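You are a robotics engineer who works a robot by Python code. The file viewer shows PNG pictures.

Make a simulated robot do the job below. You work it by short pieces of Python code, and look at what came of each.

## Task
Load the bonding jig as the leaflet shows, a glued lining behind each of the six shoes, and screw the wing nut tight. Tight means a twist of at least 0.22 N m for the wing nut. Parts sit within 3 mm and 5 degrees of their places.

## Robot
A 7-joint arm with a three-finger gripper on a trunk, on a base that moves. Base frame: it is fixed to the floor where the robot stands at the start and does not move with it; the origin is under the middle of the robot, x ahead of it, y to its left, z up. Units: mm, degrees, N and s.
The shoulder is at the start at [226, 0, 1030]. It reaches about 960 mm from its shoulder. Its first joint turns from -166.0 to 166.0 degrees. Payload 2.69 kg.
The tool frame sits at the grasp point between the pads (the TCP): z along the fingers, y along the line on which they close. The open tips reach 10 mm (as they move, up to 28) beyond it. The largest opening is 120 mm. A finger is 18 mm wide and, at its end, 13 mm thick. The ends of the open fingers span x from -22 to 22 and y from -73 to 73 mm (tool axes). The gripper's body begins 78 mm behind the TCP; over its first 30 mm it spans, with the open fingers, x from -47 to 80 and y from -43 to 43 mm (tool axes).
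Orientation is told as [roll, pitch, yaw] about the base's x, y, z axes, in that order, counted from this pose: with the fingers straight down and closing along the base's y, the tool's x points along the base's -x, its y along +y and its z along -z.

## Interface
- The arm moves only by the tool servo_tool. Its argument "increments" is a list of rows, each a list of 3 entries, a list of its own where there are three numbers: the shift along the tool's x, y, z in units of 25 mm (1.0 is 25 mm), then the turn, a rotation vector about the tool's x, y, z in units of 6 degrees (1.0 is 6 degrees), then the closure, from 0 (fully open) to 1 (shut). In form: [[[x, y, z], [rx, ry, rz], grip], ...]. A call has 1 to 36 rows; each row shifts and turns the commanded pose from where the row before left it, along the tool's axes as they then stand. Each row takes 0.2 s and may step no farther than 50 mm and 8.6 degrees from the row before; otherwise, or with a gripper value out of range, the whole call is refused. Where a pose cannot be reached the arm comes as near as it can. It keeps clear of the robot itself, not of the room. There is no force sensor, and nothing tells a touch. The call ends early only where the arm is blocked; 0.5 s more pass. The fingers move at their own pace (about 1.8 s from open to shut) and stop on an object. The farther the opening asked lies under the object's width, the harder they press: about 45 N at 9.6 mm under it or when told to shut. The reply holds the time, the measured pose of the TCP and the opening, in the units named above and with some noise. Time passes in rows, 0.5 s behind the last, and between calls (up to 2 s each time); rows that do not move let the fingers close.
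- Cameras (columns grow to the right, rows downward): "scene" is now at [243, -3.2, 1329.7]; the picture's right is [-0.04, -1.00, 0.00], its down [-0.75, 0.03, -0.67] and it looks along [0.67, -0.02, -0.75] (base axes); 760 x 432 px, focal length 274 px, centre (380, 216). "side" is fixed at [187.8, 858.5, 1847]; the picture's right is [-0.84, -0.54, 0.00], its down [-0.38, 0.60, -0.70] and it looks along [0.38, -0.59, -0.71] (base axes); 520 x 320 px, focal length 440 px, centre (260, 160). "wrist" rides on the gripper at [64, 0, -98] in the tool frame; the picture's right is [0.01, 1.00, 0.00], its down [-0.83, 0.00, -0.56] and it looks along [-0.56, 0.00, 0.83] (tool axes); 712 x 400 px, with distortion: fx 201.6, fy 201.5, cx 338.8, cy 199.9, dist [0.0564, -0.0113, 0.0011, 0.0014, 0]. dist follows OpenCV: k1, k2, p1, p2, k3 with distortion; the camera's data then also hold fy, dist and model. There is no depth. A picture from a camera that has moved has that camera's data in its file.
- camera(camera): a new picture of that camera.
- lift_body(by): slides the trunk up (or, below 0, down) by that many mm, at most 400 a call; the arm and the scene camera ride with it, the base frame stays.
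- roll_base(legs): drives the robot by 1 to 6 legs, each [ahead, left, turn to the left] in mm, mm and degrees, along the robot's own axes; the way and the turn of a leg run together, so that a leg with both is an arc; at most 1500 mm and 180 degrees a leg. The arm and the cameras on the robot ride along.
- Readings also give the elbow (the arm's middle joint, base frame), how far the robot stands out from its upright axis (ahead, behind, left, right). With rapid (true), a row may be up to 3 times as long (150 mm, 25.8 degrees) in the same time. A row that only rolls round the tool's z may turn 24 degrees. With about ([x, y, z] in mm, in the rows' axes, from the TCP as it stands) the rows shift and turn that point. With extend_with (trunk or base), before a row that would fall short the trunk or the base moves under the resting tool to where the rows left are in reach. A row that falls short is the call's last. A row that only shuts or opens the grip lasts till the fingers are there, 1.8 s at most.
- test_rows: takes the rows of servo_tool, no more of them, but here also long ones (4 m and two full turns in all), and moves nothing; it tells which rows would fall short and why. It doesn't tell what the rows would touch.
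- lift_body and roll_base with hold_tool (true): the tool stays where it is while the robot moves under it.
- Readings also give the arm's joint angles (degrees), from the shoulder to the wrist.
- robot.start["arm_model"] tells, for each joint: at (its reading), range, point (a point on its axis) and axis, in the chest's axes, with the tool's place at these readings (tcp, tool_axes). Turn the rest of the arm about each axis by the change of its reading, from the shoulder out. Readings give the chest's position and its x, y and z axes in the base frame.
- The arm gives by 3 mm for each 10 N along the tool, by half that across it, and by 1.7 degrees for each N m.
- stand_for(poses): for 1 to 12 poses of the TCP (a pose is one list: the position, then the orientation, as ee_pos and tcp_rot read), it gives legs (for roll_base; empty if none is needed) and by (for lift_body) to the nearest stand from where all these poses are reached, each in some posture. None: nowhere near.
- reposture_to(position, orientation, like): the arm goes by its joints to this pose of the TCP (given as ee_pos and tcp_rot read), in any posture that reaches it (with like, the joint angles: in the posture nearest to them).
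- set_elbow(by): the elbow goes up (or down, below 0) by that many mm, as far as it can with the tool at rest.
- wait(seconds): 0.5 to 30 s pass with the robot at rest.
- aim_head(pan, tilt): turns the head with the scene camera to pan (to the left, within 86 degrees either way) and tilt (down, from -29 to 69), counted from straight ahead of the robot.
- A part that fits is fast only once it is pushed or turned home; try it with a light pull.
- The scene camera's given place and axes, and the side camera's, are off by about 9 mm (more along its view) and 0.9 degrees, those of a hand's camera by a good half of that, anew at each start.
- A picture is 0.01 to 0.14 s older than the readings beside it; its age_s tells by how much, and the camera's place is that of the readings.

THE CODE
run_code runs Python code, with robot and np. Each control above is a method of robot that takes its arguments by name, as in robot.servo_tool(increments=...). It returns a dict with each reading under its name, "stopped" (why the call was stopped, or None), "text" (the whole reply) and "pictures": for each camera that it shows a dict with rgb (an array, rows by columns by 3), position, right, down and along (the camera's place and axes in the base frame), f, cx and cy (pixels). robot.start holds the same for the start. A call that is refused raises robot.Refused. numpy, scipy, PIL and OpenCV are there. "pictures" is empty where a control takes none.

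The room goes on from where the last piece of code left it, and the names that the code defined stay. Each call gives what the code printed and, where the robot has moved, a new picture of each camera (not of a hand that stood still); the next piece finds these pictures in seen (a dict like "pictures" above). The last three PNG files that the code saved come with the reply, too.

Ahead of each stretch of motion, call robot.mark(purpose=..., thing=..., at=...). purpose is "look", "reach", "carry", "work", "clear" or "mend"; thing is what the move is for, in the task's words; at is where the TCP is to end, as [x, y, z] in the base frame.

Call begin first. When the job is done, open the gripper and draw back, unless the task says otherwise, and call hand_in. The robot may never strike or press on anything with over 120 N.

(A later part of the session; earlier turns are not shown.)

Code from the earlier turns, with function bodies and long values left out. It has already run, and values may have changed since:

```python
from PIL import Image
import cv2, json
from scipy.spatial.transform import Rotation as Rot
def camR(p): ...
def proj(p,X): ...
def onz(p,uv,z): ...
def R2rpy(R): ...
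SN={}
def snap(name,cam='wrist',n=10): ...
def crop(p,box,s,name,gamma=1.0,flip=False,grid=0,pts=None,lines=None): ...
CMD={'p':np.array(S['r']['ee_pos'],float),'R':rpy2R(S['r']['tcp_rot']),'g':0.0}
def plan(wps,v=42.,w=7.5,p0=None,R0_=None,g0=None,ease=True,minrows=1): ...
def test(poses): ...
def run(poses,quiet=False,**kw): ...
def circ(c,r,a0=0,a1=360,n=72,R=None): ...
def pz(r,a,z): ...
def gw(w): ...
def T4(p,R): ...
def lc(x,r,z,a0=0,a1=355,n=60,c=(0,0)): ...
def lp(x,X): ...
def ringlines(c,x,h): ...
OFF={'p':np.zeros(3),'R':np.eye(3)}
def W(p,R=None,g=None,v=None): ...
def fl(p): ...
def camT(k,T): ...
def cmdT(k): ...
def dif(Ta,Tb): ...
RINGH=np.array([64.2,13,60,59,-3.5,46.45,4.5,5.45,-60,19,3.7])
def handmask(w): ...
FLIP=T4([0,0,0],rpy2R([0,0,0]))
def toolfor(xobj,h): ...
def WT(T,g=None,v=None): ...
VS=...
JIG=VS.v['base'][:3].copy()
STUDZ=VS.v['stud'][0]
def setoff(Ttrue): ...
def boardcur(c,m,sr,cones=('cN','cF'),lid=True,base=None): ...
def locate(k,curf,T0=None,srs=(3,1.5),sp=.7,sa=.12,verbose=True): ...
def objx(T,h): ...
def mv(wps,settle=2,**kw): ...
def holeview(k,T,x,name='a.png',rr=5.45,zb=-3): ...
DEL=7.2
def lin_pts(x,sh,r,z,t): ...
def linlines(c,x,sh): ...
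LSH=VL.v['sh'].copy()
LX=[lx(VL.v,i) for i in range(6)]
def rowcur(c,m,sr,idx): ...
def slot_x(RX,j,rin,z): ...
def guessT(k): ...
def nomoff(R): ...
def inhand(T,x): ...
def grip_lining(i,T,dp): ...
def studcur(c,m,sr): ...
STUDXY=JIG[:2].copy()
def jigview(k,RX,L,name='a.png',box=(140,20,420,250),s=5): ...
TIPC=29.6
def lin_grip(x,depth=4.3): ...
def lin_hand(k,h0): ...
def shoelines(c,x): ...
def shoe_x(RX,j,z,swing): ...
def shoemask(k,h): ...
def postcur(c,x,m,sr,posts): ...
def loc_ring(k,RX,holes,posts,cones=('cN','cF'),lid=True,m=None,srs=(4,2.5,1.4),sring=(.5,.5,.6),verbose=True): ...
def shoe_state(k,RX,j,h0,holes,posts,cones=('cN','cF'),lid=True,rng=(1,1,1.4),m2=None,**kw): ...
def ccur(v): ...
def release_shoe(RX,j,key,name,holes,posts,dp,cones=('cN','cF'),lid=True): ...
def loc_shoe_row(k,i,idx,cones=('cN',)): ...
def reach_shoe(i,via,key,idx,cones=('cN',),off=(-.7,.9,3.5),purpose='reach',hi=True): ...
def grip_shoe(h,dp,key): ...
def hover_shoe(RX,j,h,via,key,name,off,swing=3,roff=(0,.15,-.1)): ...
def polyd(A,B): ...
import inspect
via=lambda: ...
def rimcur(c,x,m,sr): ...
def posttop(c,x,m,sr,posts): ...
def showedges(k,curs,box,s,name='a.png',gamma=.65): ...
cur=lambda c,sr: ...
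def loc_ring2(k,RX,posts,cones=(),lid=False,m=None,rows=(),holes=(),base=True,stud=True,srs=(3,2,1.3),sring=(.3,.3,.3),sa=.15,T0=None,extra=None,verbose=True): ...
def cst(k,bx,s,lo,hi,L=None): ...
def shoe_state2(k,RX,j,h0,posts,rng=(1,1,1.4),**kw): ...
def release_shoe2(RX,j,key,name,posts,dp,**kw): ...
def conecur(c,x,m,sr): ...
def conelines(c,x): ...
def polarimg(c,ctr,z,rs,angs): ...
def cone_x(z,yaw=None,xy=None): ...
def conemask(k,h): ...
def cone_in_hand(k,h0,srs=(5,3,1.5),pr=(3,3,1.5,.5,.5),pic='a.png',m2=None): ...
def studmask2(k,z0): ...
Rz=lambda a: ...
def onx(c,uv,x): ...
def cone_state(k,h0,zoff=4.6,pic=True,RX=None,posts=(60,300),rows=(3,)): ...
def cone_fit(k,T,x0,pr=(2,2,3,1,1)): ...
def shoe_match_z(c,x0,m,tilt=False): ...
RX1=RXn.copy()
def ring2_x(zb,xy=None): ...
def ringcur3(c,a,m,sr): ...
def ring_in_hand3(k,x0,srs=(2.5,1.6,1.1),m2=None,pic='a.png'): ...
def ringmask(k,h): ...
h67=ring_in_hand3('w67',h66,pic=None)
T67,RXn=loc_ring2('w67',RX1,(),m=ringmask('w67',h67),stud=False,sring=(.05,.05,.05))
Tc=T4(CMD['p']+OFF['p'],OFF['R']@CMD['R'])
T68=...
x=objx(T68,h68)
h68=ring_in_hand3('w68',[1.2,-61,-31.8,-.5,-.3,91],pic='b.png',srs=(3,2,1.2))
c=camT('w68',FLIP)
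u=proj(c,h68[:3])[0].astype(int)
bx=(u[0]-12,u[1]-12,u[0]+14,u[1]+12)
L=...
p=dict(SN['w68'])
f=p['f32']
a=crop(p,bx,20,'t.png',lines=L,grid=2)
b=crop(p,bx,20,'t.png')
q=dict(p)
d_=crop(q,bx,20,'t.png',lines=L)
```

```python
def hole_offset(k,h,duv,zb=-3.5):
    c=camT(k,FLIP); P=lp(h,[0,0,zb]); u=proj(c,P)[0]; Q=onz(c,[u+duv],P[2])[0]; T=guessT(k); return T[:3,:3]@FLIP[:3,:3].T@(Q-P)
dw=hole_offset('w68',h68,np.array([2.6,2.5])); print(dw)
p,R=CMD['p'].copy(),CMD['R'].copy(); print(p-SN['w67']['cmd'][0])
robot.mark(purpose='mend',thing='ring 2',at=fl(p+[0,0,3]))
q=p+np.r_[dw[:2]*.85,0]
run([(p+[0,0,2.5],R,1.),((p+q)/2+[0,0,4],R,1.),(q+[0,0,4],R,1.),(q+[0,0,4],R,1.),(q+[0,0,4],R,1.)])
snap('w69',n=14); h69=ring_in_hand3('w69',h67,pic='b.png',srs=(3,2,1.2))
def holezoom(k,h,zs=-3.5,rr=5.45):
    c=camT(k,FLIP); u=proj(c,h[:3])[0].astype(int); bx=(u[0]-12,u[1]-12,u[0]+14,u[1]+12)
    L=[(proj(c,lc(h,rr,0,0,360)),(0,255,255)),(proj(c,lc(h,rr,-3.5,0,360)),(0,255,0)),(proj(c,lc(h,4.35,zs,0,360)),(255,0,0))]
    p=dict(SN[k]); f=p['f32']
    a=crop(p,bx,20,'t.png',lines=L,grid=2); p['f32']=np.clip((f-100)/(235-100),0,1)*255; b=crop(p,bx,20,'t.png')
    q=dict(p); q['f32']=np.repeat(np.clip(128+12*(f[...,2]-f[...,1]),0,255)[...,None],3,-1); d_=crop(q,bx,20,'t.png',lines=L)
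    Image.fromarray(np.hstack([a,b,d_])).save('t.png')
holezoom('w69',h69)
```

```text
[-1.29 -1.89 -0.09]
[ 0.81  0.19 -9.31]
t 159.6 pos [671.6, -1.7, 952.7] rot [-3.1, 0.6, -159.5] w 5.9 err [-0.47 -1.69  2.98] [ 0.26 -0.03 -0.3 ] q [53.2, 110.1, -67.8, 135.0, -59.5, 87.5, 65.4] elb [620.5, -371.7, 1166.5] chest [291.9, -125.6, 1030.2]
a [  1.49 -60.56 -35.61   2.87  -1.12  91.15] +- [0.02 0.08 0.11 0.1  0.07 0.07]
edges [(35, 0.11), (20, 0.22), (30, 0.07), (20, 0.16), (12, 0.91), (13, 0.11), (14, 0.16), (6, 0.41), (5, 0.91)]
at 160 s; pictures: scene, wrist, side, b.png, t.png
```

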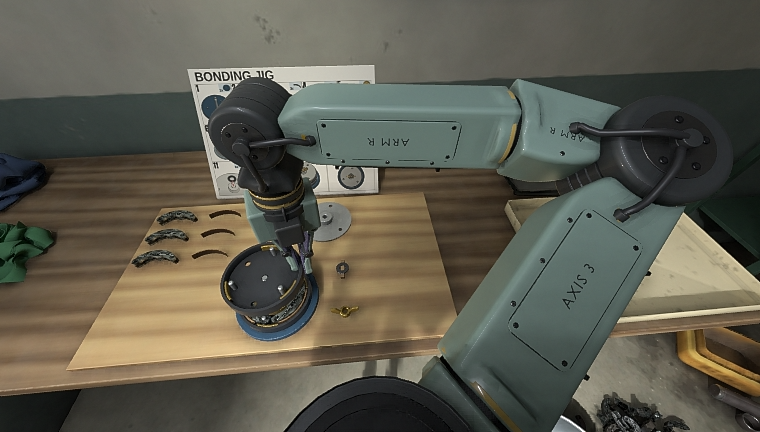

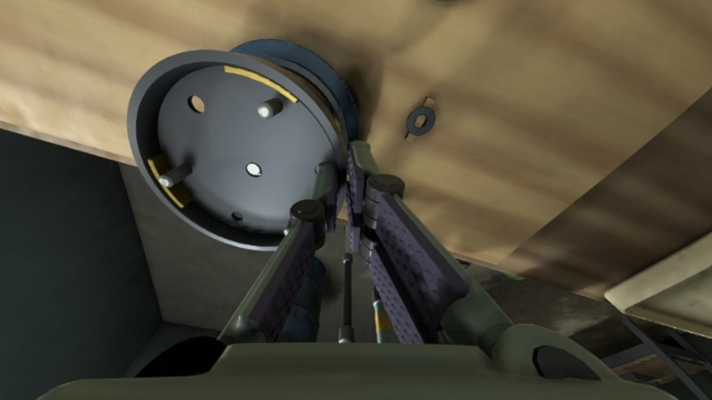

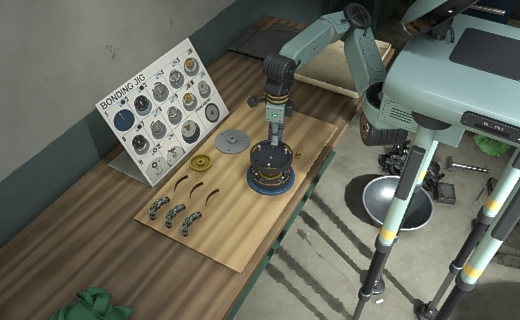

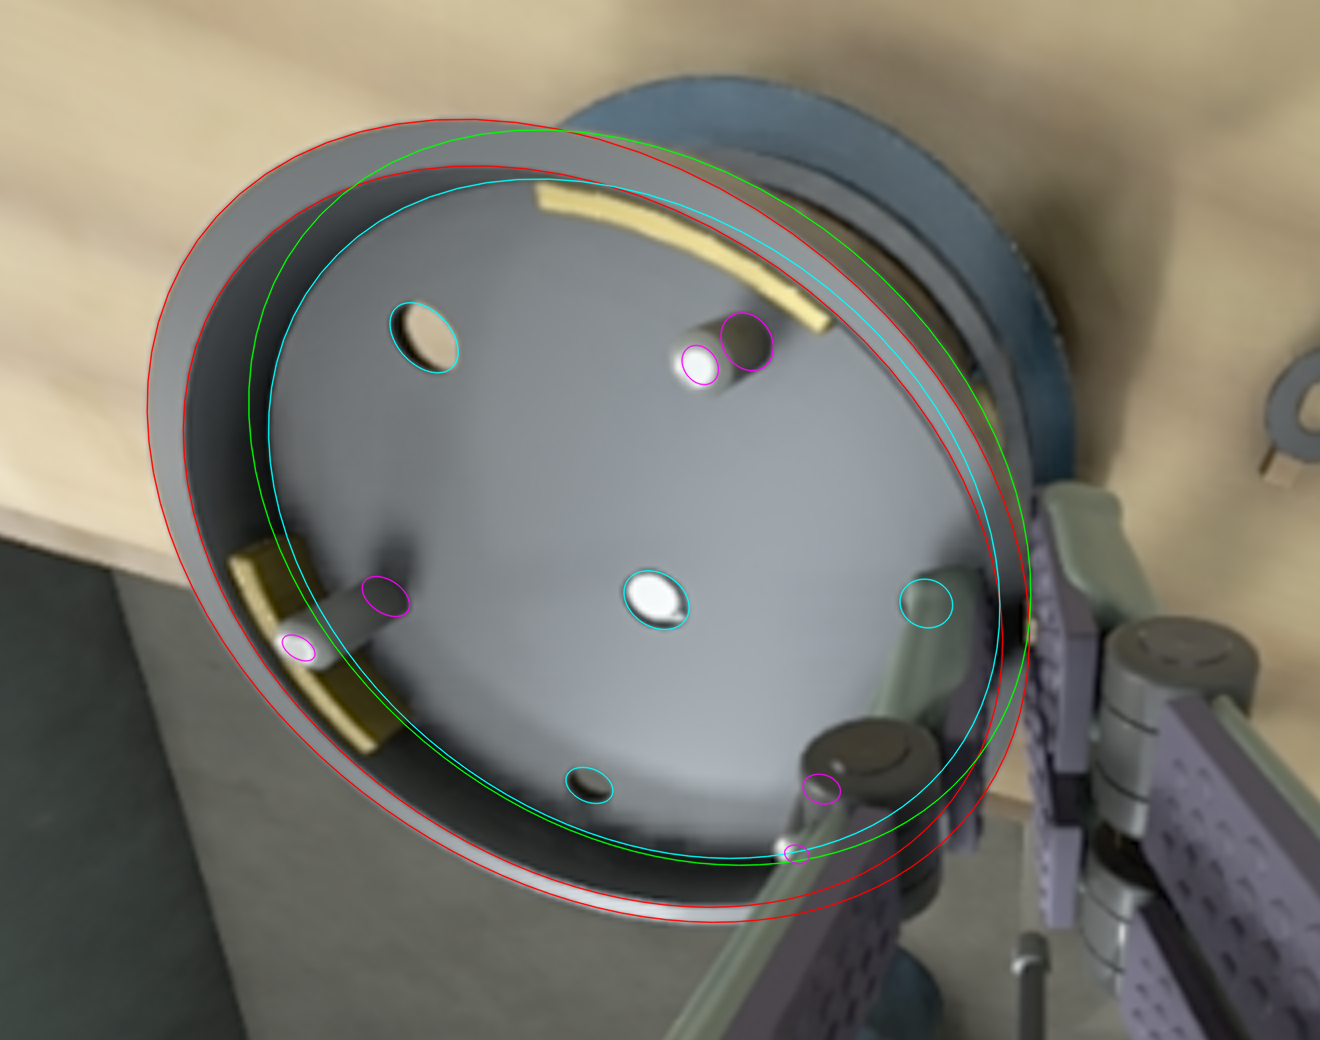

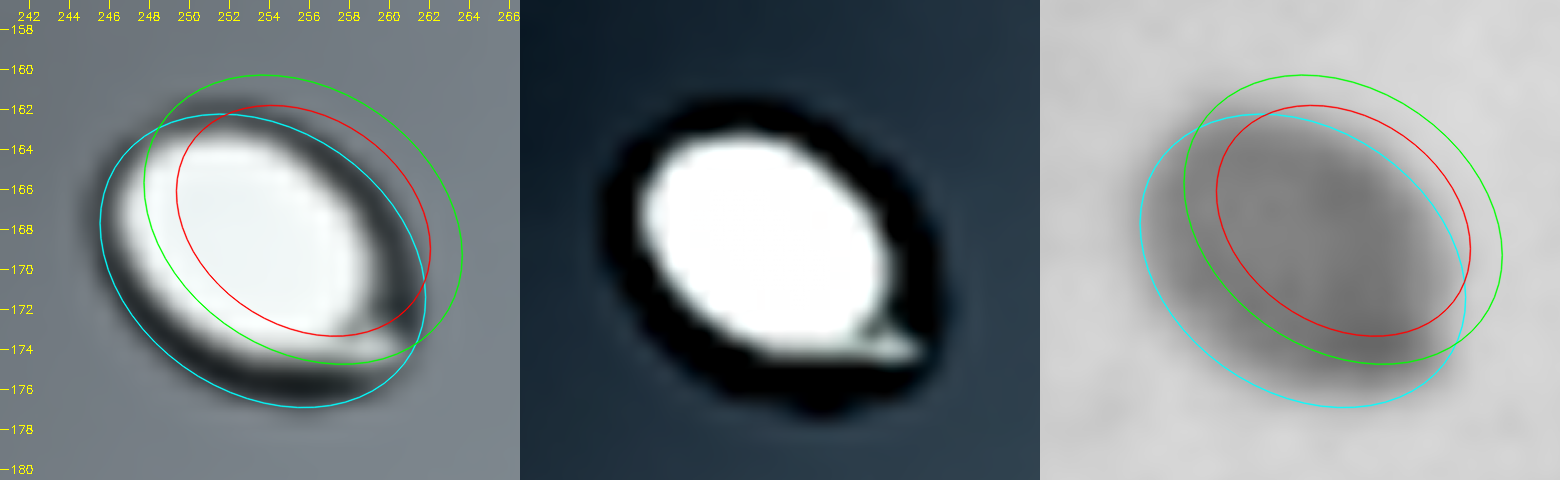

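```python
robot.mark(purpose='carry',thing='ring 2',at=fl([672,-1,901]))
OFF['R']=Rot.from_rotvec(np.radians([.35,.15,-.25])).as_matrix()
Tc=T4(CMD['p']+OFF['p'],OFF['R']@CMD['R']); xn=np.r_[STUDXY+[-.4,-.55],921.6]; OFF['p']=OFF['p']+xn-objx(Tc,h69)[:3]; print(OFF['p'])
hh=h69.copy(); hh[3:5]=[3.0,-.8]
mv([WT(toolfor(ring2_x(STUDZ-5),hh),None,2.5),WT(toolfor(ring2_x(STUDZ-18),hh),None,5),WT(toolfor(ring2_x(880),hh),None,10),WT(toolfor(ring2_x(873.5),hh),None,5)])
snap('w70',n=14); SN['w70'].pop('T',None)
h70=ring_in_hand3('w70',h69,pic=None,srs=(3,2,1.2),m2=studmask2('w70',872))
T70,RXn=loc_ring2('w70',RX1,(),m=ringmask('w70',h70),stud=False,sring=(.05,.05,.05),extra=lambda c,m,sr:studcur(c,None,min(sr,2.5))); x=objx(T70,h70); print(dif(T70,cmdT('w70')),x)
c=camT('w70',T70); L=[(proj(c,lc(RX1,2.2,20,0,360,c=pz(46.45,an,0)[:2])),(255,0,255)) for an in (60,180,300)]+[(proj(c,circ([*STUDXY,STUDZ],4.35)),(255,0,0))]
crop(SN['w70'],(90,10,420,280),4,'a.png',gamma=.65,lines=L+ringlines(c,RX1,RINGH)[:1]);
```

```text
[-0.11 -1.08  4.02]
t 161.9 pos [671.4, -1.4, 906.5] rot [-2.6, 0.7, -159.2] w 6.8 err [-0.94 -2.04  1.1 ] [-0.06  0.1  -0.1 ] q [52.3, 108.5, -74.7, 138.3, -66.1, 83.2, 66.9] elb [626.5, -370.9, 1153.1] chest [291.9, -125.7, 1030.2]
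a [  1.5  -60.31 -35.65   3.27  -1.03  91.19] +- [0.03 0.1  0.13 0.09 0.07 0.07]
edges [(36, 0.09), (19, 0.26), (30, 0.07), (20, 0.17), (0, None), (14, 0.1), (11, 0.3), (6, 0.23), (5, 0.65)]
d [-0.68  0.65 -1.5   0.39 -0.01  0.01] +- [0.22 0.15 0.16 0.12 0.15 0.15]
r [0. 0. 0.] +- [0.05 0.05 0.05]
edges [(0, None), (0, None), (0, None), (19, 0.25), (10, 0.22)]
[-0.47 -1.11  2.75  0.41  0.2  -0.17] [648.9   57.27 875.77  -0.27   0.16 -68.07]
at 162 s; pictures: scene, wrist, side, a.png
```

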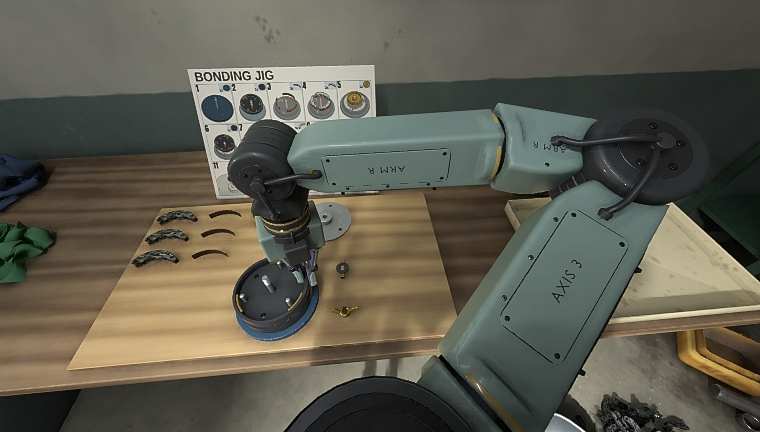

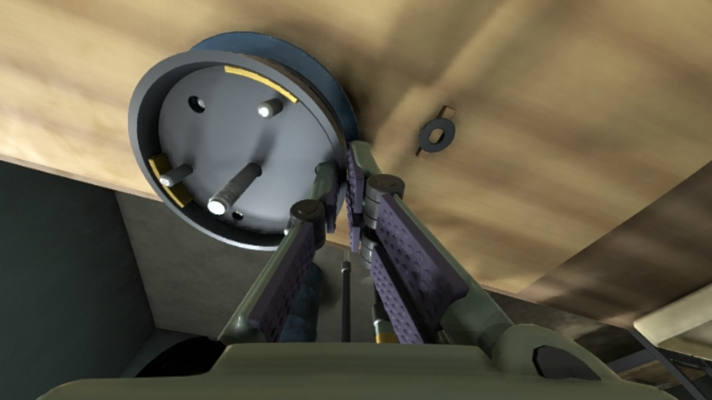

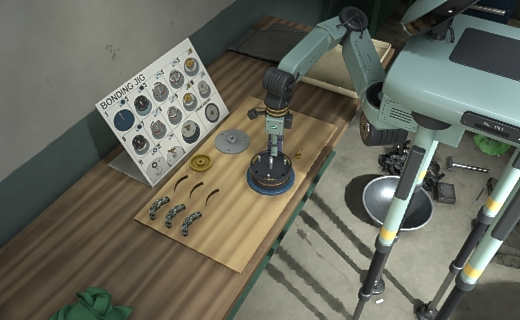

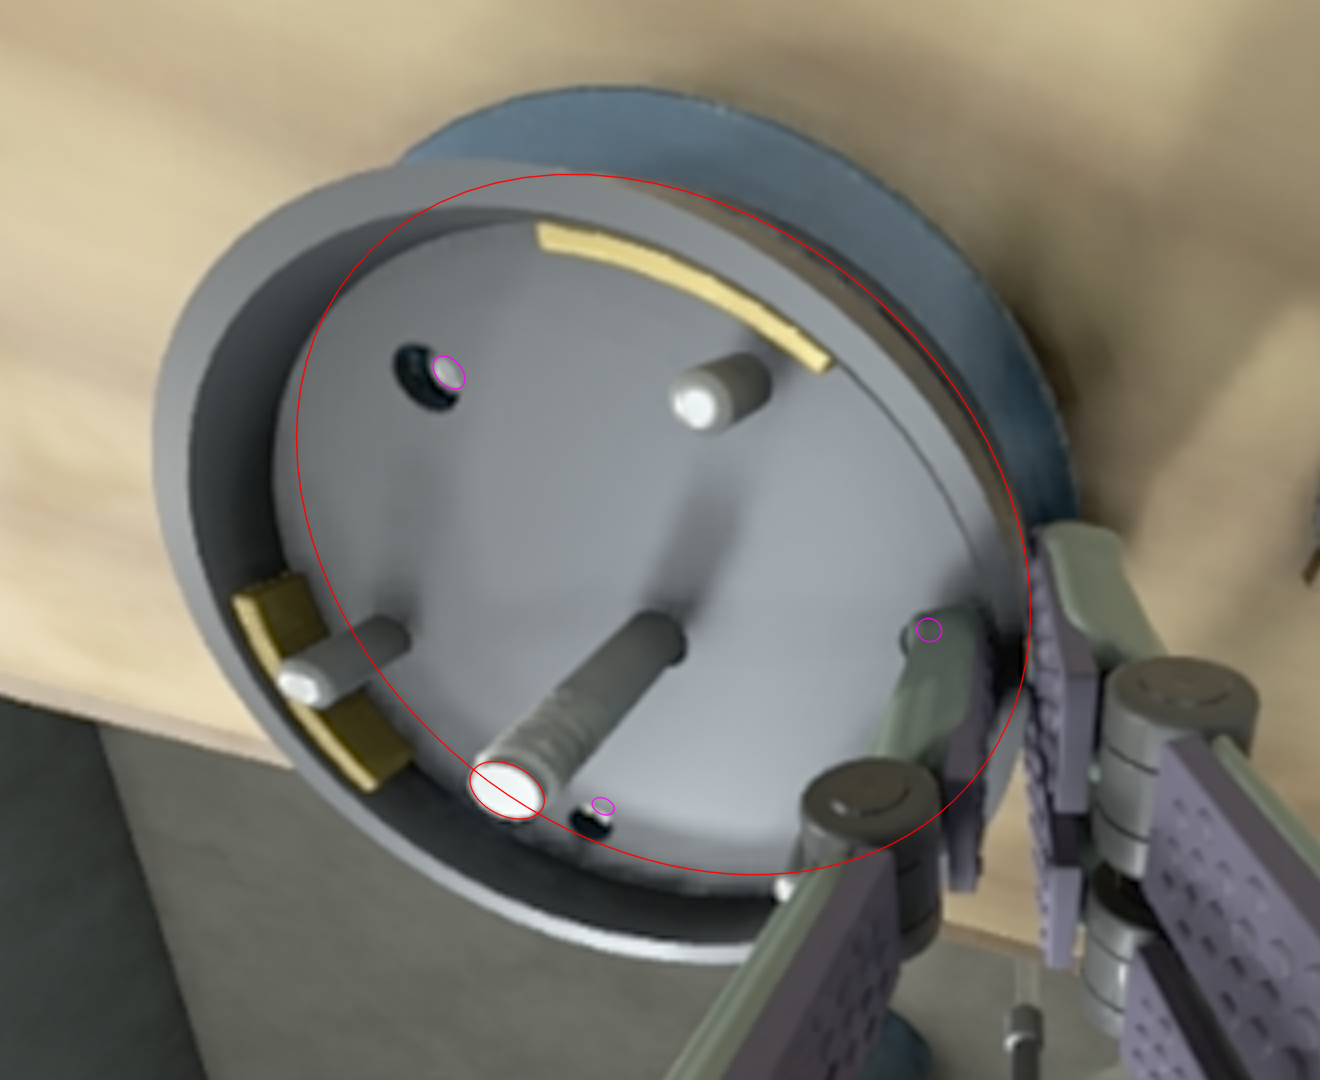

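```python
setoff(T70)
mv([WT(toolfor(ring2_x(864.8,xy=(STUDXY+RX1[:2])/2),h70),None,3)])
snap('w71',n=14); SN['w71'].pop('T',None)
h71=ring_in_hand3('w71',h70,pic=None,srs=(3,2,1.2),m2=studmask2('w71',868))
T71,RXn=loc_ring2('w71',RX1,(),m=ringmask('w71',h71),stud=False,sring=(.05,.05,.05),extra=lambda c,m,sr:studcur(c,None,min(sr,2.5))); x=objx(T71,h71); print(dif(T71,cmdT('w71')),x)
c=camT('w71',T71); L=[(proj(c,lc(RX1,2.2,20,0,360,c=pz(46.45,an,0)[:2])),(255,0,255)) for an in (60,180,300)]+[(proj(c,circ([*STUDXY,STUDZ],4.35)),(255,0,0))]
crop(SN['w71'],(90,10,420,280),4,'a.png',gamma=.65,lines=L+ringlines(c,x,RINGH)[:2]);
```

```text
t 163.4 pos [671.2, -1.0, 898.9] rot [-2.8, 1.1, -159.3] w 6.0 err [-1.01 -1.79  1.18] [-0.   -0.04 -0.08] q [52.4, 108.2, -75.8, 139.0, -67.4, 82.3, 67.3] elb [626.0, -373.1, 1152.4] chest [291.8, -125.7, 1030.3]
a [  1.48 -60.38 -35.12   2.8   -1.04  91.07] +- [0.02 0.11 0.15 0.09 0.08 0.08]
edges [(35, 0.07), (18, 0.27), (30, 0.1), (20, 0.16), (0, None), (11, 0.08), (9, 0.3), (6, 0.29), (5, 0.71)]
d [-0.72  0.85 -0.71  0.53 -0.05  0.01] +- [0.22 0.14 0.14 0.12 0.16 0.15]
r [0. 0. 0.] +- [0.05 0.05 0.05]
edges [(0, None), (0, None), (0, None), (18, 0.23), (10, 0.28)]
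[-0.91 -0.67  3.07  0.62  0.09 -0.12] [648.54  58.2  869.31   0.64   0.07 -68.25]
at 163 s; pictures: scene, wrist, side, a.png
```

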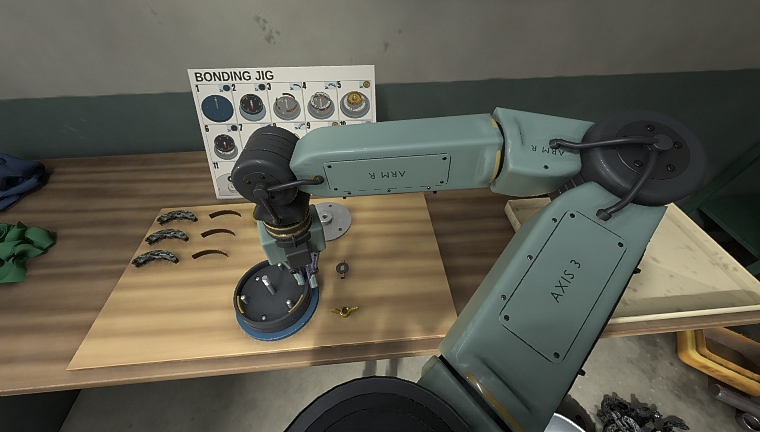

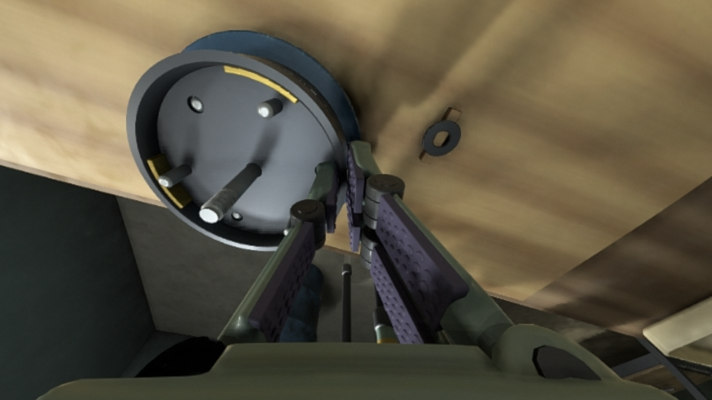

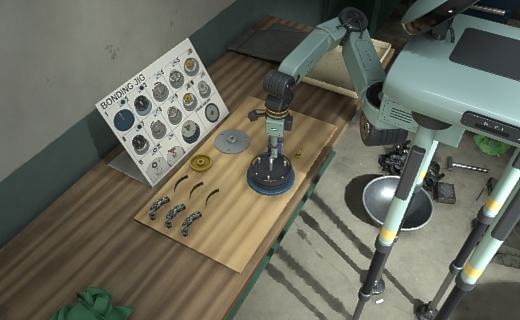

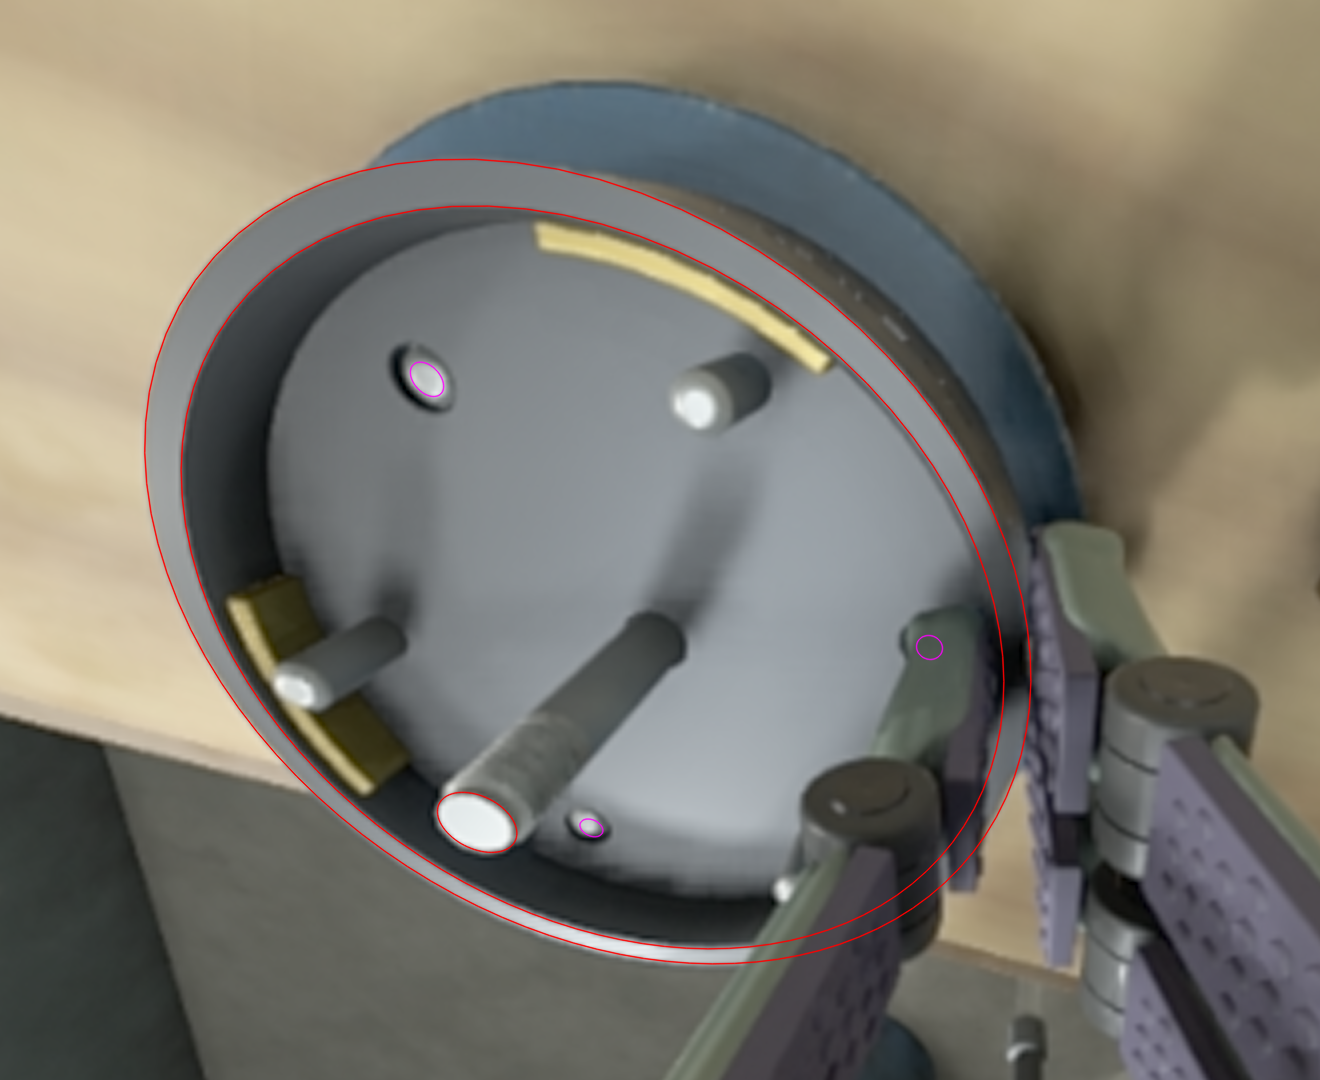

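```python
setoff(T71); p,R=CMD['p'].copy(),CMD['R'].copy()
robot.mark(purpose='clear',thing='ring 2',at=fl(p+[0,0,35]))
run([(p,R,gw(9)),(p+[0,0,2],R,gw(16)),(p+[0,0,4],R,gw(16)),(p+[0,0,4],R,gw(16))])
snap('w72',n=16); k='w72'; T0=guessT(k); x0=np.r_[x[:3],0,0,x[5]]
h72=ring_in_hand3(k,inhand(T0,x0),pic=None,srs=(3,2,1.2),m2=studmask2(k,868))
T72,_=loc_ring2(k,RX1,(),m=ringmask(k,h72),stud=False,sring=(.05,.05,.05),extra=lambda c,m,sr:studcur(c,None,min(sr,2.5))); x=objx(T72,h72); print(dif(T72,cmdT(k)),x)
c=camT(k,T72); crop(SN[k],(90,10,420,280),4,'a.png',gamma=.65,lines=ringlines(c,x,RINGH));
```

```text
t 164.4 pos [671.1, -0.3, 902.3] rot [-2.7, 1.2, -159.3] w 15.5 err [-1.11 -1.09  0.58] [-0.06 -0.17 -0.08] q [52.4, 108.4, -75.2, 138.9, -67.0, 82.5, 67.3] elb [625.9, -372.8, 1151.6] chest [291.7, -125.8, 1030.2]
a [  1.97 -60.25 -38.44   2.82  -0.97  91.13] +- [0.03 0.12 0.16 0.1  0.08 0.08]
edges [(36, 0.06), (17, 0.24), (30, 0.12), (18, 0.14), (0, None), (11, 0.09), (6, 0.11), (5, 0.61), (6, 0.57)]
d [-0.29  0.52 -1.19  0.5  -0.06  0.01] +- [0.22 0.13 0.13 0.11 0.16 0.15]
r [0. 0. 0.] +- [0.05 0.05 0.05]
edges [(0, None), (0, None), (0, None), (18, 0.24), (10, 0.16)]
[-0.62 -0.68  2.31  0.62 -0.05 -0.13] [648.51  58.1  869.18   0.65  -0.13 -68.2 ]
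at 164 s; pictures: scene, wrist, side, a.png
```

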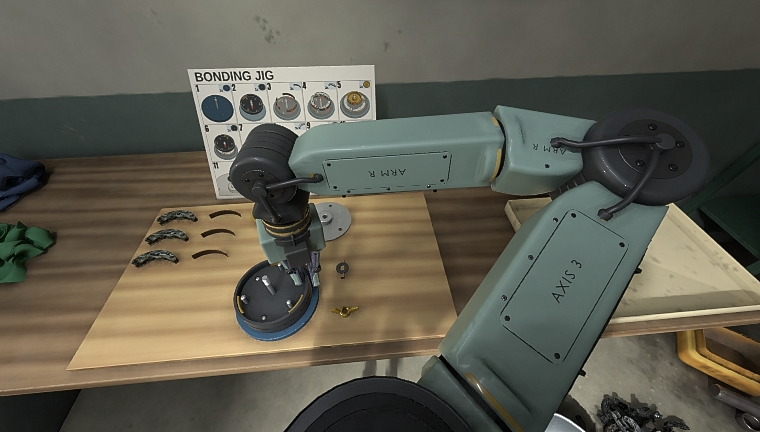

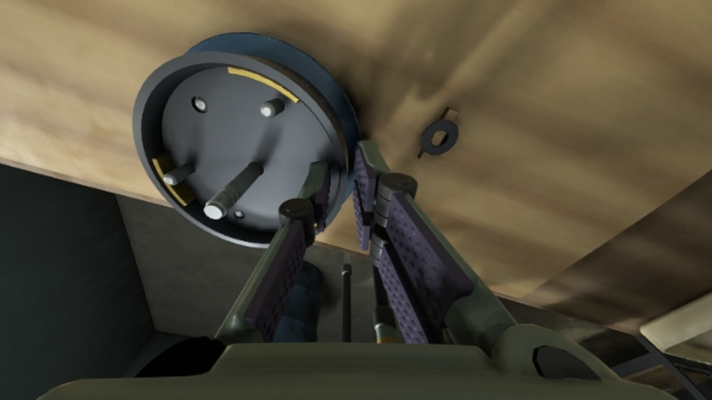

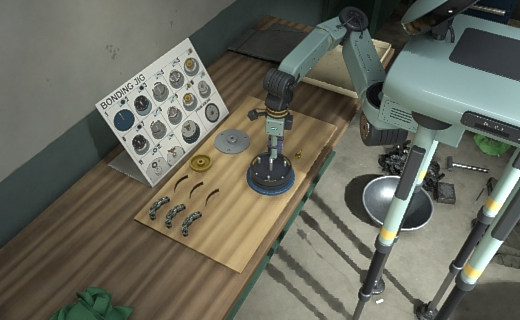

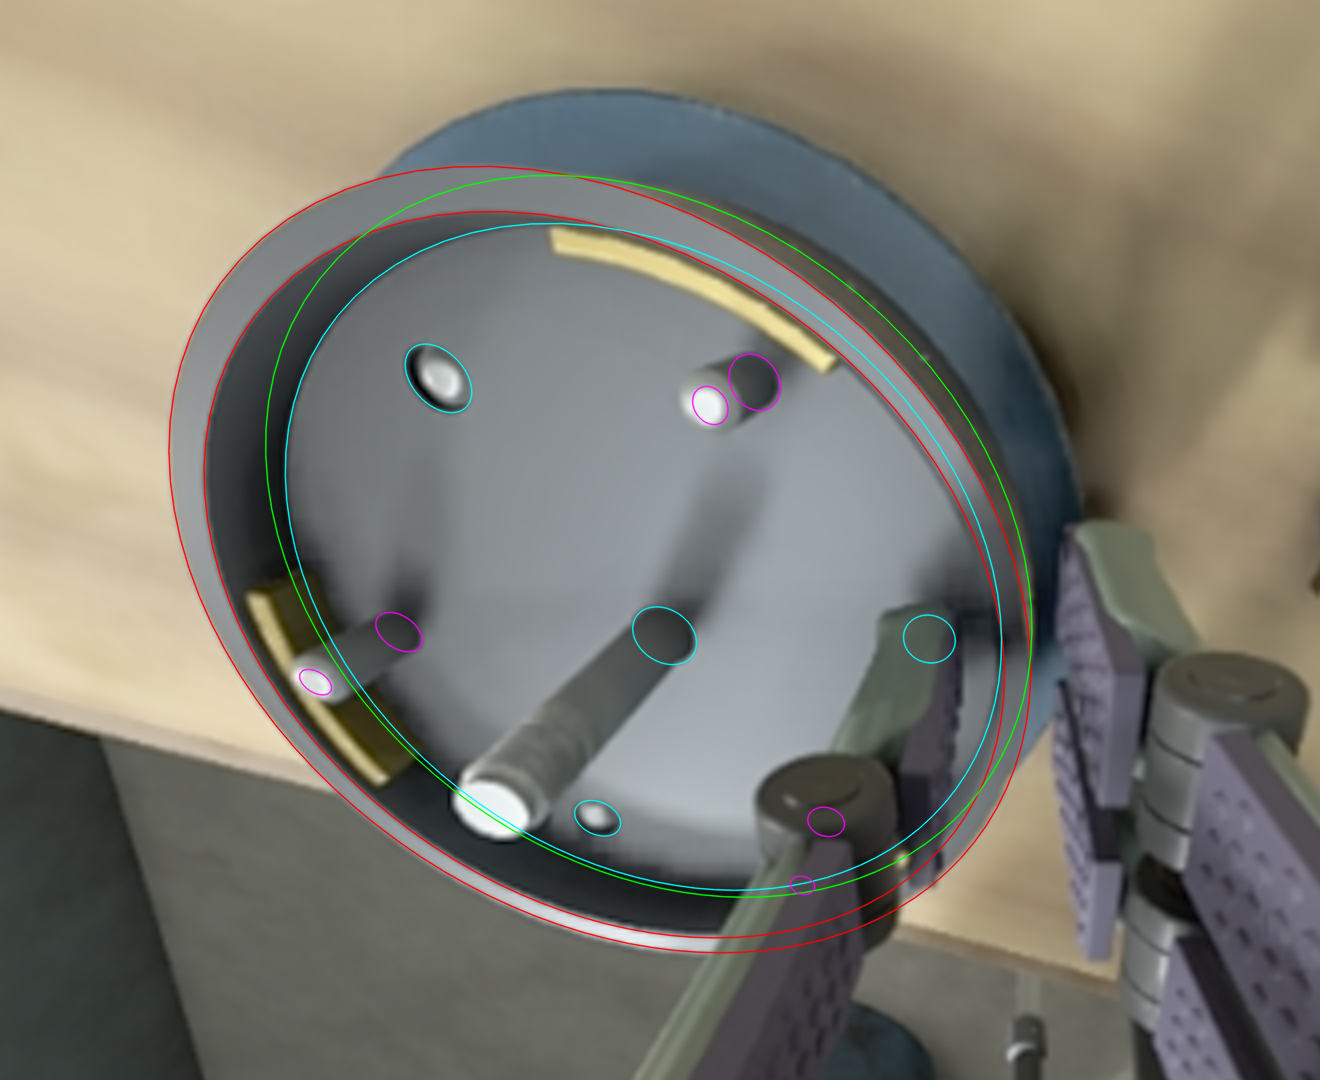

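```python
RX2=np.array([648.65,57.9,869.4,0,0,-68.2])
def proj(p,X):
    X=np.array(X,float).reshape(-1,3)
    c=(X-p['position'])@camR(p).T; z=np.maximum(c[:,2],.05*np.linalg.norm(c,axis=1))
    x=c[:,0]/z; y=c[:,1]/z
    k1,k2,p1,p2,k3=p.get('dist',np.zeros(5))
    r2=np.minimum(x*x+y*y,5.5); g=1+k1*r2+k2*r2**2+k3*r2**3; s=np.sqrt(r2/np.maximum(x*x+y*y,1e-12)); xs,ys=x*s,y*s
    xd=x*g+2*p1*xs*ys+p2*(r2+2*xs*xs); yd=y*g+p1*(r2+2*ys*ys)+2*p2*xs*ys
    return np.c_[p['f']*xd+p['cx'],p.get('fy',p['f'])*yd+p['cy']]
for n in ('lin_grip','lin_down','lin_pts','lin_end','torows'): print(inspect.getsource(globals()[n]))
print(TIPC,DEL)
for k in ('w18','w19','w20','w21','w22','w23','w24','w25','w26','w27','w28','w29','w30','w31'):
    if 'T' in SN[k]: print(k,SN[k]['T'][:3,3],R2rpy(SN[k]['T'][:3,:3]),dif(SN[k]['T'],cmdT(k)),SN[k]['width'])
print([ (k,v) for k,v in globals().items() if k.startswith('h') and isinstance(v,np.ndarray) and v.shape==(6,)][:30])
```

```text
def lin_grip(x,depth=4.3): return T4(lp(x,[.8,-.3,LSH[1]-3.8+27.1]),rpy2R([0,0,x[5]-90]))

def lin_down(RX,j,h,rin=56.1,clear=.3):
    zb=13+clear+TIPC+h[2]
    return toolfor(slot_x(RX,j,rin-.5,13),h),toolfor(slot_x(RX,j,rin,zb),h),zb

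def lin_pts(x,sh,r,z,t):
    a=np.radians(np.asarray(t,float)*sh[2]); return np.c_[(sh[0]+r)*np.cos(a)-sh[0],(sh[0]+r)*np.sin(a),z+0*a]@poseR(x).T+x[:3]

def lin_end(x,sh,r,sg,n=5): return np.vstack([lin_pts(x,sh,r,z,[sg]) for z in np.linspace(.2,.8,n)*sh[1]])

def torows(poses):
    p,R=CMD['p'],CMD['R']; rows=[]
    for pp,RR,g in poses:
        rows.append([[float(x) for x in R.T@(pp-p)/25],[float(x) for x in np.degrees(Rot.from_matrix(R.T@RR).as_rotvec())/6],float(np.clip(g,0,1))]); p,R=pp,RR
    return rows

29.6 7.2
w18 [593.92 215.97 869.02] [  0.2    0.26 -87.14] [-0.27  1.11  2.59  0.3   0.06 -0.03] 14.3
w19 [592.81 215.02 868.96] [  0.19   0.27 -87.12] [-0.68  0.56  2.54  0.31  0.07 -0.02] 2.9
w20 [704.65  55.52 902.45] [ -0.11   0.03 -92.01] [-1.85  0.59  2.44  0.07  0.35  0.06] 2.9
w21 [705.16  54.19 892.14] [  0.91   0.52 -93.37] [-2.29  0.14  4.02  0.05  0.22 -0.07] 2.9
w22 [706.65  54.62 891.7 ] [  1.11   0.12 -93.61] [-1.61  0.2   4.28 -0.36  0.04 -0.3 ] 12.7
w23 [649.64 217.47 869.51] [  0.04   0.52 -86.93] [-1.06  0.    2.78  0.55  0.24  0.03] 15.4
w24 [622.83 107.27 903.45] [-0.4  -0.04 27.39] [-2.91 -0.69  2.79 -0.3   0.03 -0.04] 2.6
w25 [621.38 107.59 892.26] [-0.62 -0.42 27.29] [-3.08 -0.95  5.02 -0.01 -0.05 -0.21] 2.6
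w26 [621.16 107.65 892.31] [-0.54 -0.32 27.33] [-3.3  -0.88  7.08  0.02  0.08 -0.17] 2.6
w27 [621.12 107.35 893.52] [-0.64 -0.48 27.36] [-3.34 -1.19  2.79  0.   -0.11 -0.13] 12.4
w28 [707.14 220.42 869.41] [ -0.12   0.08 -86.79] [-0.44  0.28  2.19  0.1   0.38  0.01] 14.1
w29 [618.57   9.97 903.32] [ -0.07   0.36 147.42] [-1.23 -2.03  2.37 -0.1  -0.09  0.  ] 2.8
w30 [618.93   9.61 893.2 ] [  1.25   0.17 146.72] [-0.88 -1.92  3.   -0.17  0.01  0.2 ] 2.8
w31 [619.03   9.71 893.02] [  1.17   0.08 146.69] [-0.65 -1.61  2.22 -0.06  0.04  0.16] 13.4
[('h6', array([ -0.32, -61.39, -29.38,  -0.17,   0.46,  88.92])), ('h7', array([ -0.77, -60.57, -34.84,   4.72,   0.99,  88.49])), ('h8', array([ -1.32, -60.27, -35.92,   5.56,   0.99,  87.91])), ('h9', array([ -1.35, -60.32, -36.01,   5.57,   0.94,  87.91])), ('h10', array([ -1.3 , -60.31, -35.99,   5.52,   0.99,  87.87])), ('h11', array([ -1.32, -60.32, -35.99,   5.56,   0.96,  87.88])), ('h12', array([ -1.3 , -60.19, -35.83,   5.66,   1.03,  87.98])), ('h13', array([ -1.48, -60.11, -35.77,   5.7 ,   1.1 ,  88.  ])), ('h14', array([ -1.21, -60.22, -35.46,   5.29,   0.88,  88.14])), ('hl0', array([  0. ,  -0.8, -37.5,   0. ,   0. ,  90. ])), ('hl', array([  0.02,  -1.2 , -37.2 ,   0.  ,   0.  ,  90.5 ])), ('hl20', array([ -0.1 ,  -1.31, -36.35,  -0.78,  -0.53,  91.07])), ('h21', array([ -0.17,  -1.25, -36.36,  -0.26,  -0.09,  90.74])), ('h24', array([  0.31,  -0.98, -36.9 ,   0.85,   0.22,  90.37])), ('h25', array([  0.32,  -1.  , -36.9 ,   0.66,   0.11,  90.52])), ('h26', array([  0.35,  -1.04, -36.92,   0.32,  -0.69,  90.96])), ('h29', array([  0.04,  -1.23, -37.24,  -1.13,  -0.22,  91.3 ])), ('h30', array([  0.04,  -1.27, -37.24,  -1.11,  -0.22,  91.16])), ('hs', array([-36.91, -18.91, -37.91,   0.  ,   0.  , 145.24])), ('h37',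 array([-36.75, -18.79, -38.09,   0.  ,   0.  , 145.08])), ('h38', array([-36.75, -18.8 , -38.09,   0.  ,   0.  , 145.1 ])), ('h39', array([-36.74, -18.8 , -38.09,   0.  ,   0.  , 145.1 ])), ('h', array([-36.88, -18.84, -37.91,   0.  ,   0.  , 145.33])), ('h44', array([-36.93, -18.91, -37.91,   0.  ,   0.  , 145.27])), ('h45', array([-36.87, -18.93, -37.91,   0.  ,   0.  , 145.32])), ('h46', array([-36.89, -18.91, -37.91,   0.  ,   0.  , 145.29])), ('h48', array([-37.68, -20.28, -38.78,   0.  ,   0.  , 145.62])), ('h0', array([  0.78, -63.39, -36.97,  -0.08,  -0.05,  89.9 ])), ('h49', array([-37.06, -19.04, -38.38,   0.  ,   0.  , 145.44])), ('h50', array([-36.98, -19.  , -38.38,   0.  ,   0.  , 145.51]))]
at 164 s; pictures: none, as the robot has not moved
```

```python
def loc_row(k,idx,T0=None,cones=('cF',),lid=True):
    m=handmask(SN[k]['width']); return locate(k,lambda c,sr:boardcur(c,m,sr,lid=lid,cones=cones)+rowcur(c,m,sr,idx),T0=guessT(k) if T0 is None else T0,srs=(4,2.5,1.5))
def reach_lining(i,via,key,idx,off=(-.6,.4,2.6)):
    Tg=lin_grip(LX[i],4.3); nomoff(Tg[:3,:3]); OFF['p']=np.array(off,float); OFF['R']=Rot.from_rotvec(np.radians([.25,.22,0])).as_matrix()
    robot.mark(purpose='reach',thing='lining %d'%(i+1),at=fl(Tg[:3,3]))
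    mv(via()+[W(Tg[:3,3]+[0,-8,32],Tg[:3,:3],gw(15)),W(Tg[:3,3]+[0,0,15],Tg[:3,:3],gw(15),22),WT(Tg,gw(15),9)],v=36,w=8.3)
    snap(key,n=12); T=loc_row(key,idx); e=dif(T,Tg); print('err',e,'T-cmd',dif(T,cmdT(key)),'guess',dif(guessT(key),cmdT(key))); setoff(T)
    c=camT(key,T); crop(SN[key],(240,90,560,300),4,'a.png',gamma=.8,lines=sum([linlines(c,LX[j],LSH) for j in range(i,6)],[])+conelines(c,np.r_[VS.v['cF'],847.5,0,0,0])[:2]); return Tg,T,e
p0=CMD['p'].copy()
via=lambda:[(p0+[0,0,26],None,gw(16),14),W([705,30,936],[0,0,-140],gw(15)),W([745,140,925],[0,0,-103],gw(15))]
Tg,T73,e=reach_lining(3,via,'w73',(4,5))
```

```text
t 168.1 pos [764.5, 220.8, 869.2] rot [0.0, -0.2, -87.3] w 15.5 err [-0.04 -2.03  1.78] [ 0.05  0.21 -0.17] q [8.2, 100.8, -88.0, 100.7, -79.1, 90.1, 0.0] elb [747.3, -140.5, 1096.5] chest [291.7, -125.8, 1030.3]
d [ 0.48  0.09  0.85  0.27  0.02 -0.27] +- [0.09 0.21 0.21 0.14 0.08 0.07]
edges [(0, None), (0, None), (0, None), (0, None), (0, None), (0, None), (0, None), (13, 0.05), (12, 0.09), (0, None), (22, 0.05), (22, 0.05), (5, 0.18)]
err [ 0.72 -0.58  2.25  0.09  0.11 -0.42] T-cmd [ 0.12 -0.18  4.85  0.34  0.33 -0.42] guess [-0.36 -0.27  4.    0.08  0.31 -0.15]
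at 168 s; pictures: scene, wrist, side, a.png
```

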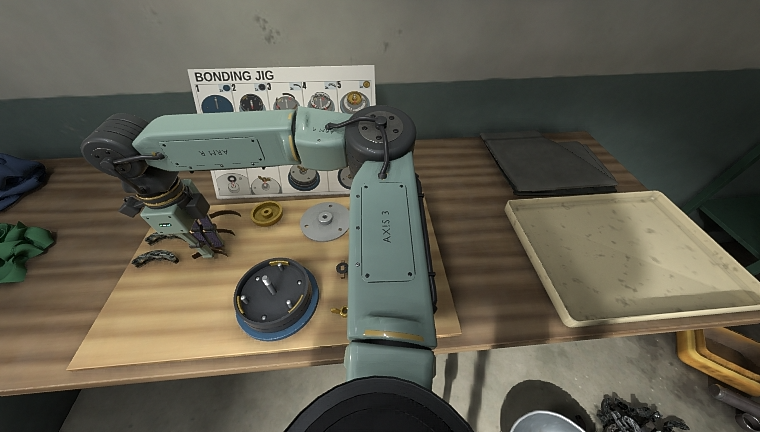

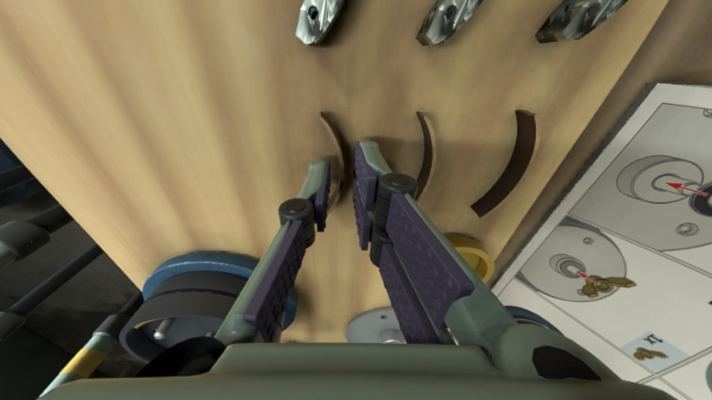

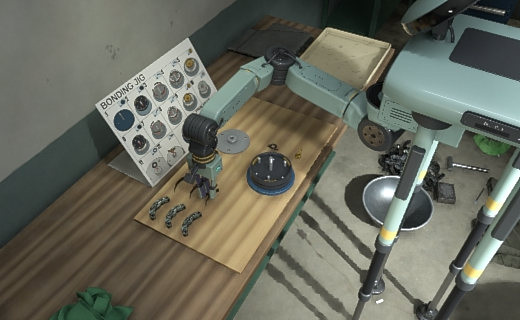

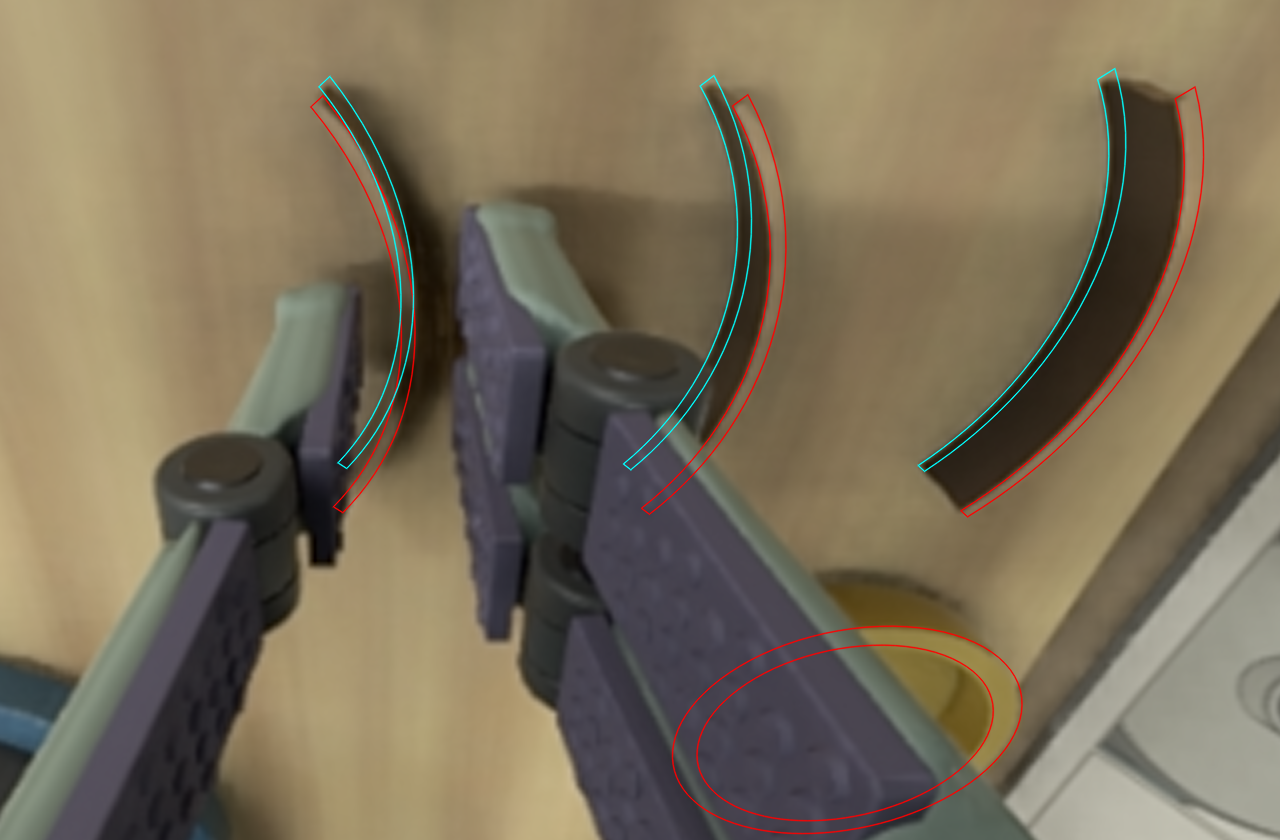

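```python
h=grip_lining(3,T73,np.array([-.72,.58,-2.5]))
# slots of ring 2: j=1 at polar 59, j=0 at -61, j=2 at 179
def hover_lining(RX,j,h,via,key,name,off):
    Th=toolfor(slot_x(RX,j,55.2,17.5),h); print(Th[:3,3],R2rpy(Th[:3,:3]))
    robot.mark(purpose='carry',thing=name,at=fl(Th[:3,3]-[0,0,13]))
    p0=CMD['p'].copy(); OFF['p']=np.array(off,float); OFF['R']=Rot.from_rotvec(np.radians([0,.1,-.1])).as_matrix()
    ps=plan([(p0+[0,0,22],None,1.0,16)]+via()+[W(Th[:3,3]+[0,0,9],Th[:3,:3]),WT(Th,None,9)],v=34,w=8.3); test(ps); run(ps+[ps[-1]]*2)
    snap(key,n=14); return Th
Th=hover_lining(RX2,1,h,lambda:[W([745,195,925],[0,0,-72]),W([705,145,935],[0,0,-42])],'w74','lining 4',(-1.8,-.2,3.2))
def loc2(k,RX,holes,posts,m=None,**kw):
    kw.setdefault('sring',(.4,.4,.5))
    def ex(c,mm,sr): return []
    return loc_ring2(k,RX,posts,holes=holes,m=m,**kw)
def linmask(k,h):
    m=np.zeros((400,712),np.uint8); c=camT(k,FLIP); t=np.linspace(-1.03,1.03,30)
    for a,b in zip(t[:-1],t[1:]):
        P=np.vstack([lin_pts(h,LSH,r,z,[a,b]) for r in (-.7,2.9) for z in (0,14.1)]); cv2.fillConvexPoly(m,cv2.convexHull(np.round(proj(c,P)).astype(np.int32)),1)
    return cv2.dilate(m,np.ones((3,3),np.uint8))>0
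T74,RXn=loc2('w74',RX2,(0,240),(180,300),m=linmask('w74',h),cones=('cF',),lid=True); h74=lin_hand('w74',h); print(dif(T74,Th),dif(T74,cmdT('w74')),RXn)
jigview('w74',RXn,lambda c:linlines(c,objx(T74,h74),LSH))
```

```text
t 169.2 pos [762.9, 219.6, 866.1] rot [0.0, -0.2, -87.3] w 3.1 err [-0.92 -3.81  1.18] [ 0.05  0.21 -0.17] q [8.3, 100.6, -88.2, 100.9, -79.3, 89.9, 0.2] elb [749.0, -138.4, 1099.4] chest [291.7, -125.7, 1030.3]
in hand [  0.37  -1.2  -37.17   0.     0.    90.5 ]
[677.39 106.43 924.07] [  0.    0.  -31.5]
12 rows: every row is in reach
t 172.1 pos [678.9, 105.6, 920.9] rot [-0.1, 0.0, -31.5] w 3.1 err [-0.29 -1.03  0.03] [-0.09  0.15 -0.1 ] q [26.6, 101.6, -74.1, 126.0, -71.2, 95.8, -46.5] elb [719.6, -249.5, 1113.8] chest [291.8, -125.7, 1030.0]
d [ 0.01 -0.44  1.49 -0.06 -0.13  0.04] +- [0.08 0.07 0.1  0.05 0.02 0.04]
r [ 0.27 -0.74  0.48] +- [0.06 0.07 0.1 ]
edges [(0, None), (0, None), (0, None), (13, 0.07), (10, 0.11), (4, 0.11), (0, None), (46, 0.07), (22, 0.06), (22, 0.11), (4, 0.13), (9, 0.41), (0, None), (12, 0.4), (10, 0.21), (22, 0.29)]
a [  0.36  -0.97 -37.14   0.58   0.21  90.72] +- [0.29 0.14 0.3  0.36 0.4  0.43]
edges [(16, 0.05), (12, 0.05)]
[ 0.07 -0.28  1.86 -0.16 -0.01 -0.  ] [-1.73 -0.48  5.06 -0.16  0.09 -0.1 ] [648.92  57.16 869.4    0.     0.   -67.72]
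at 172 s; pictures: scene, wrist, side, a.png
```

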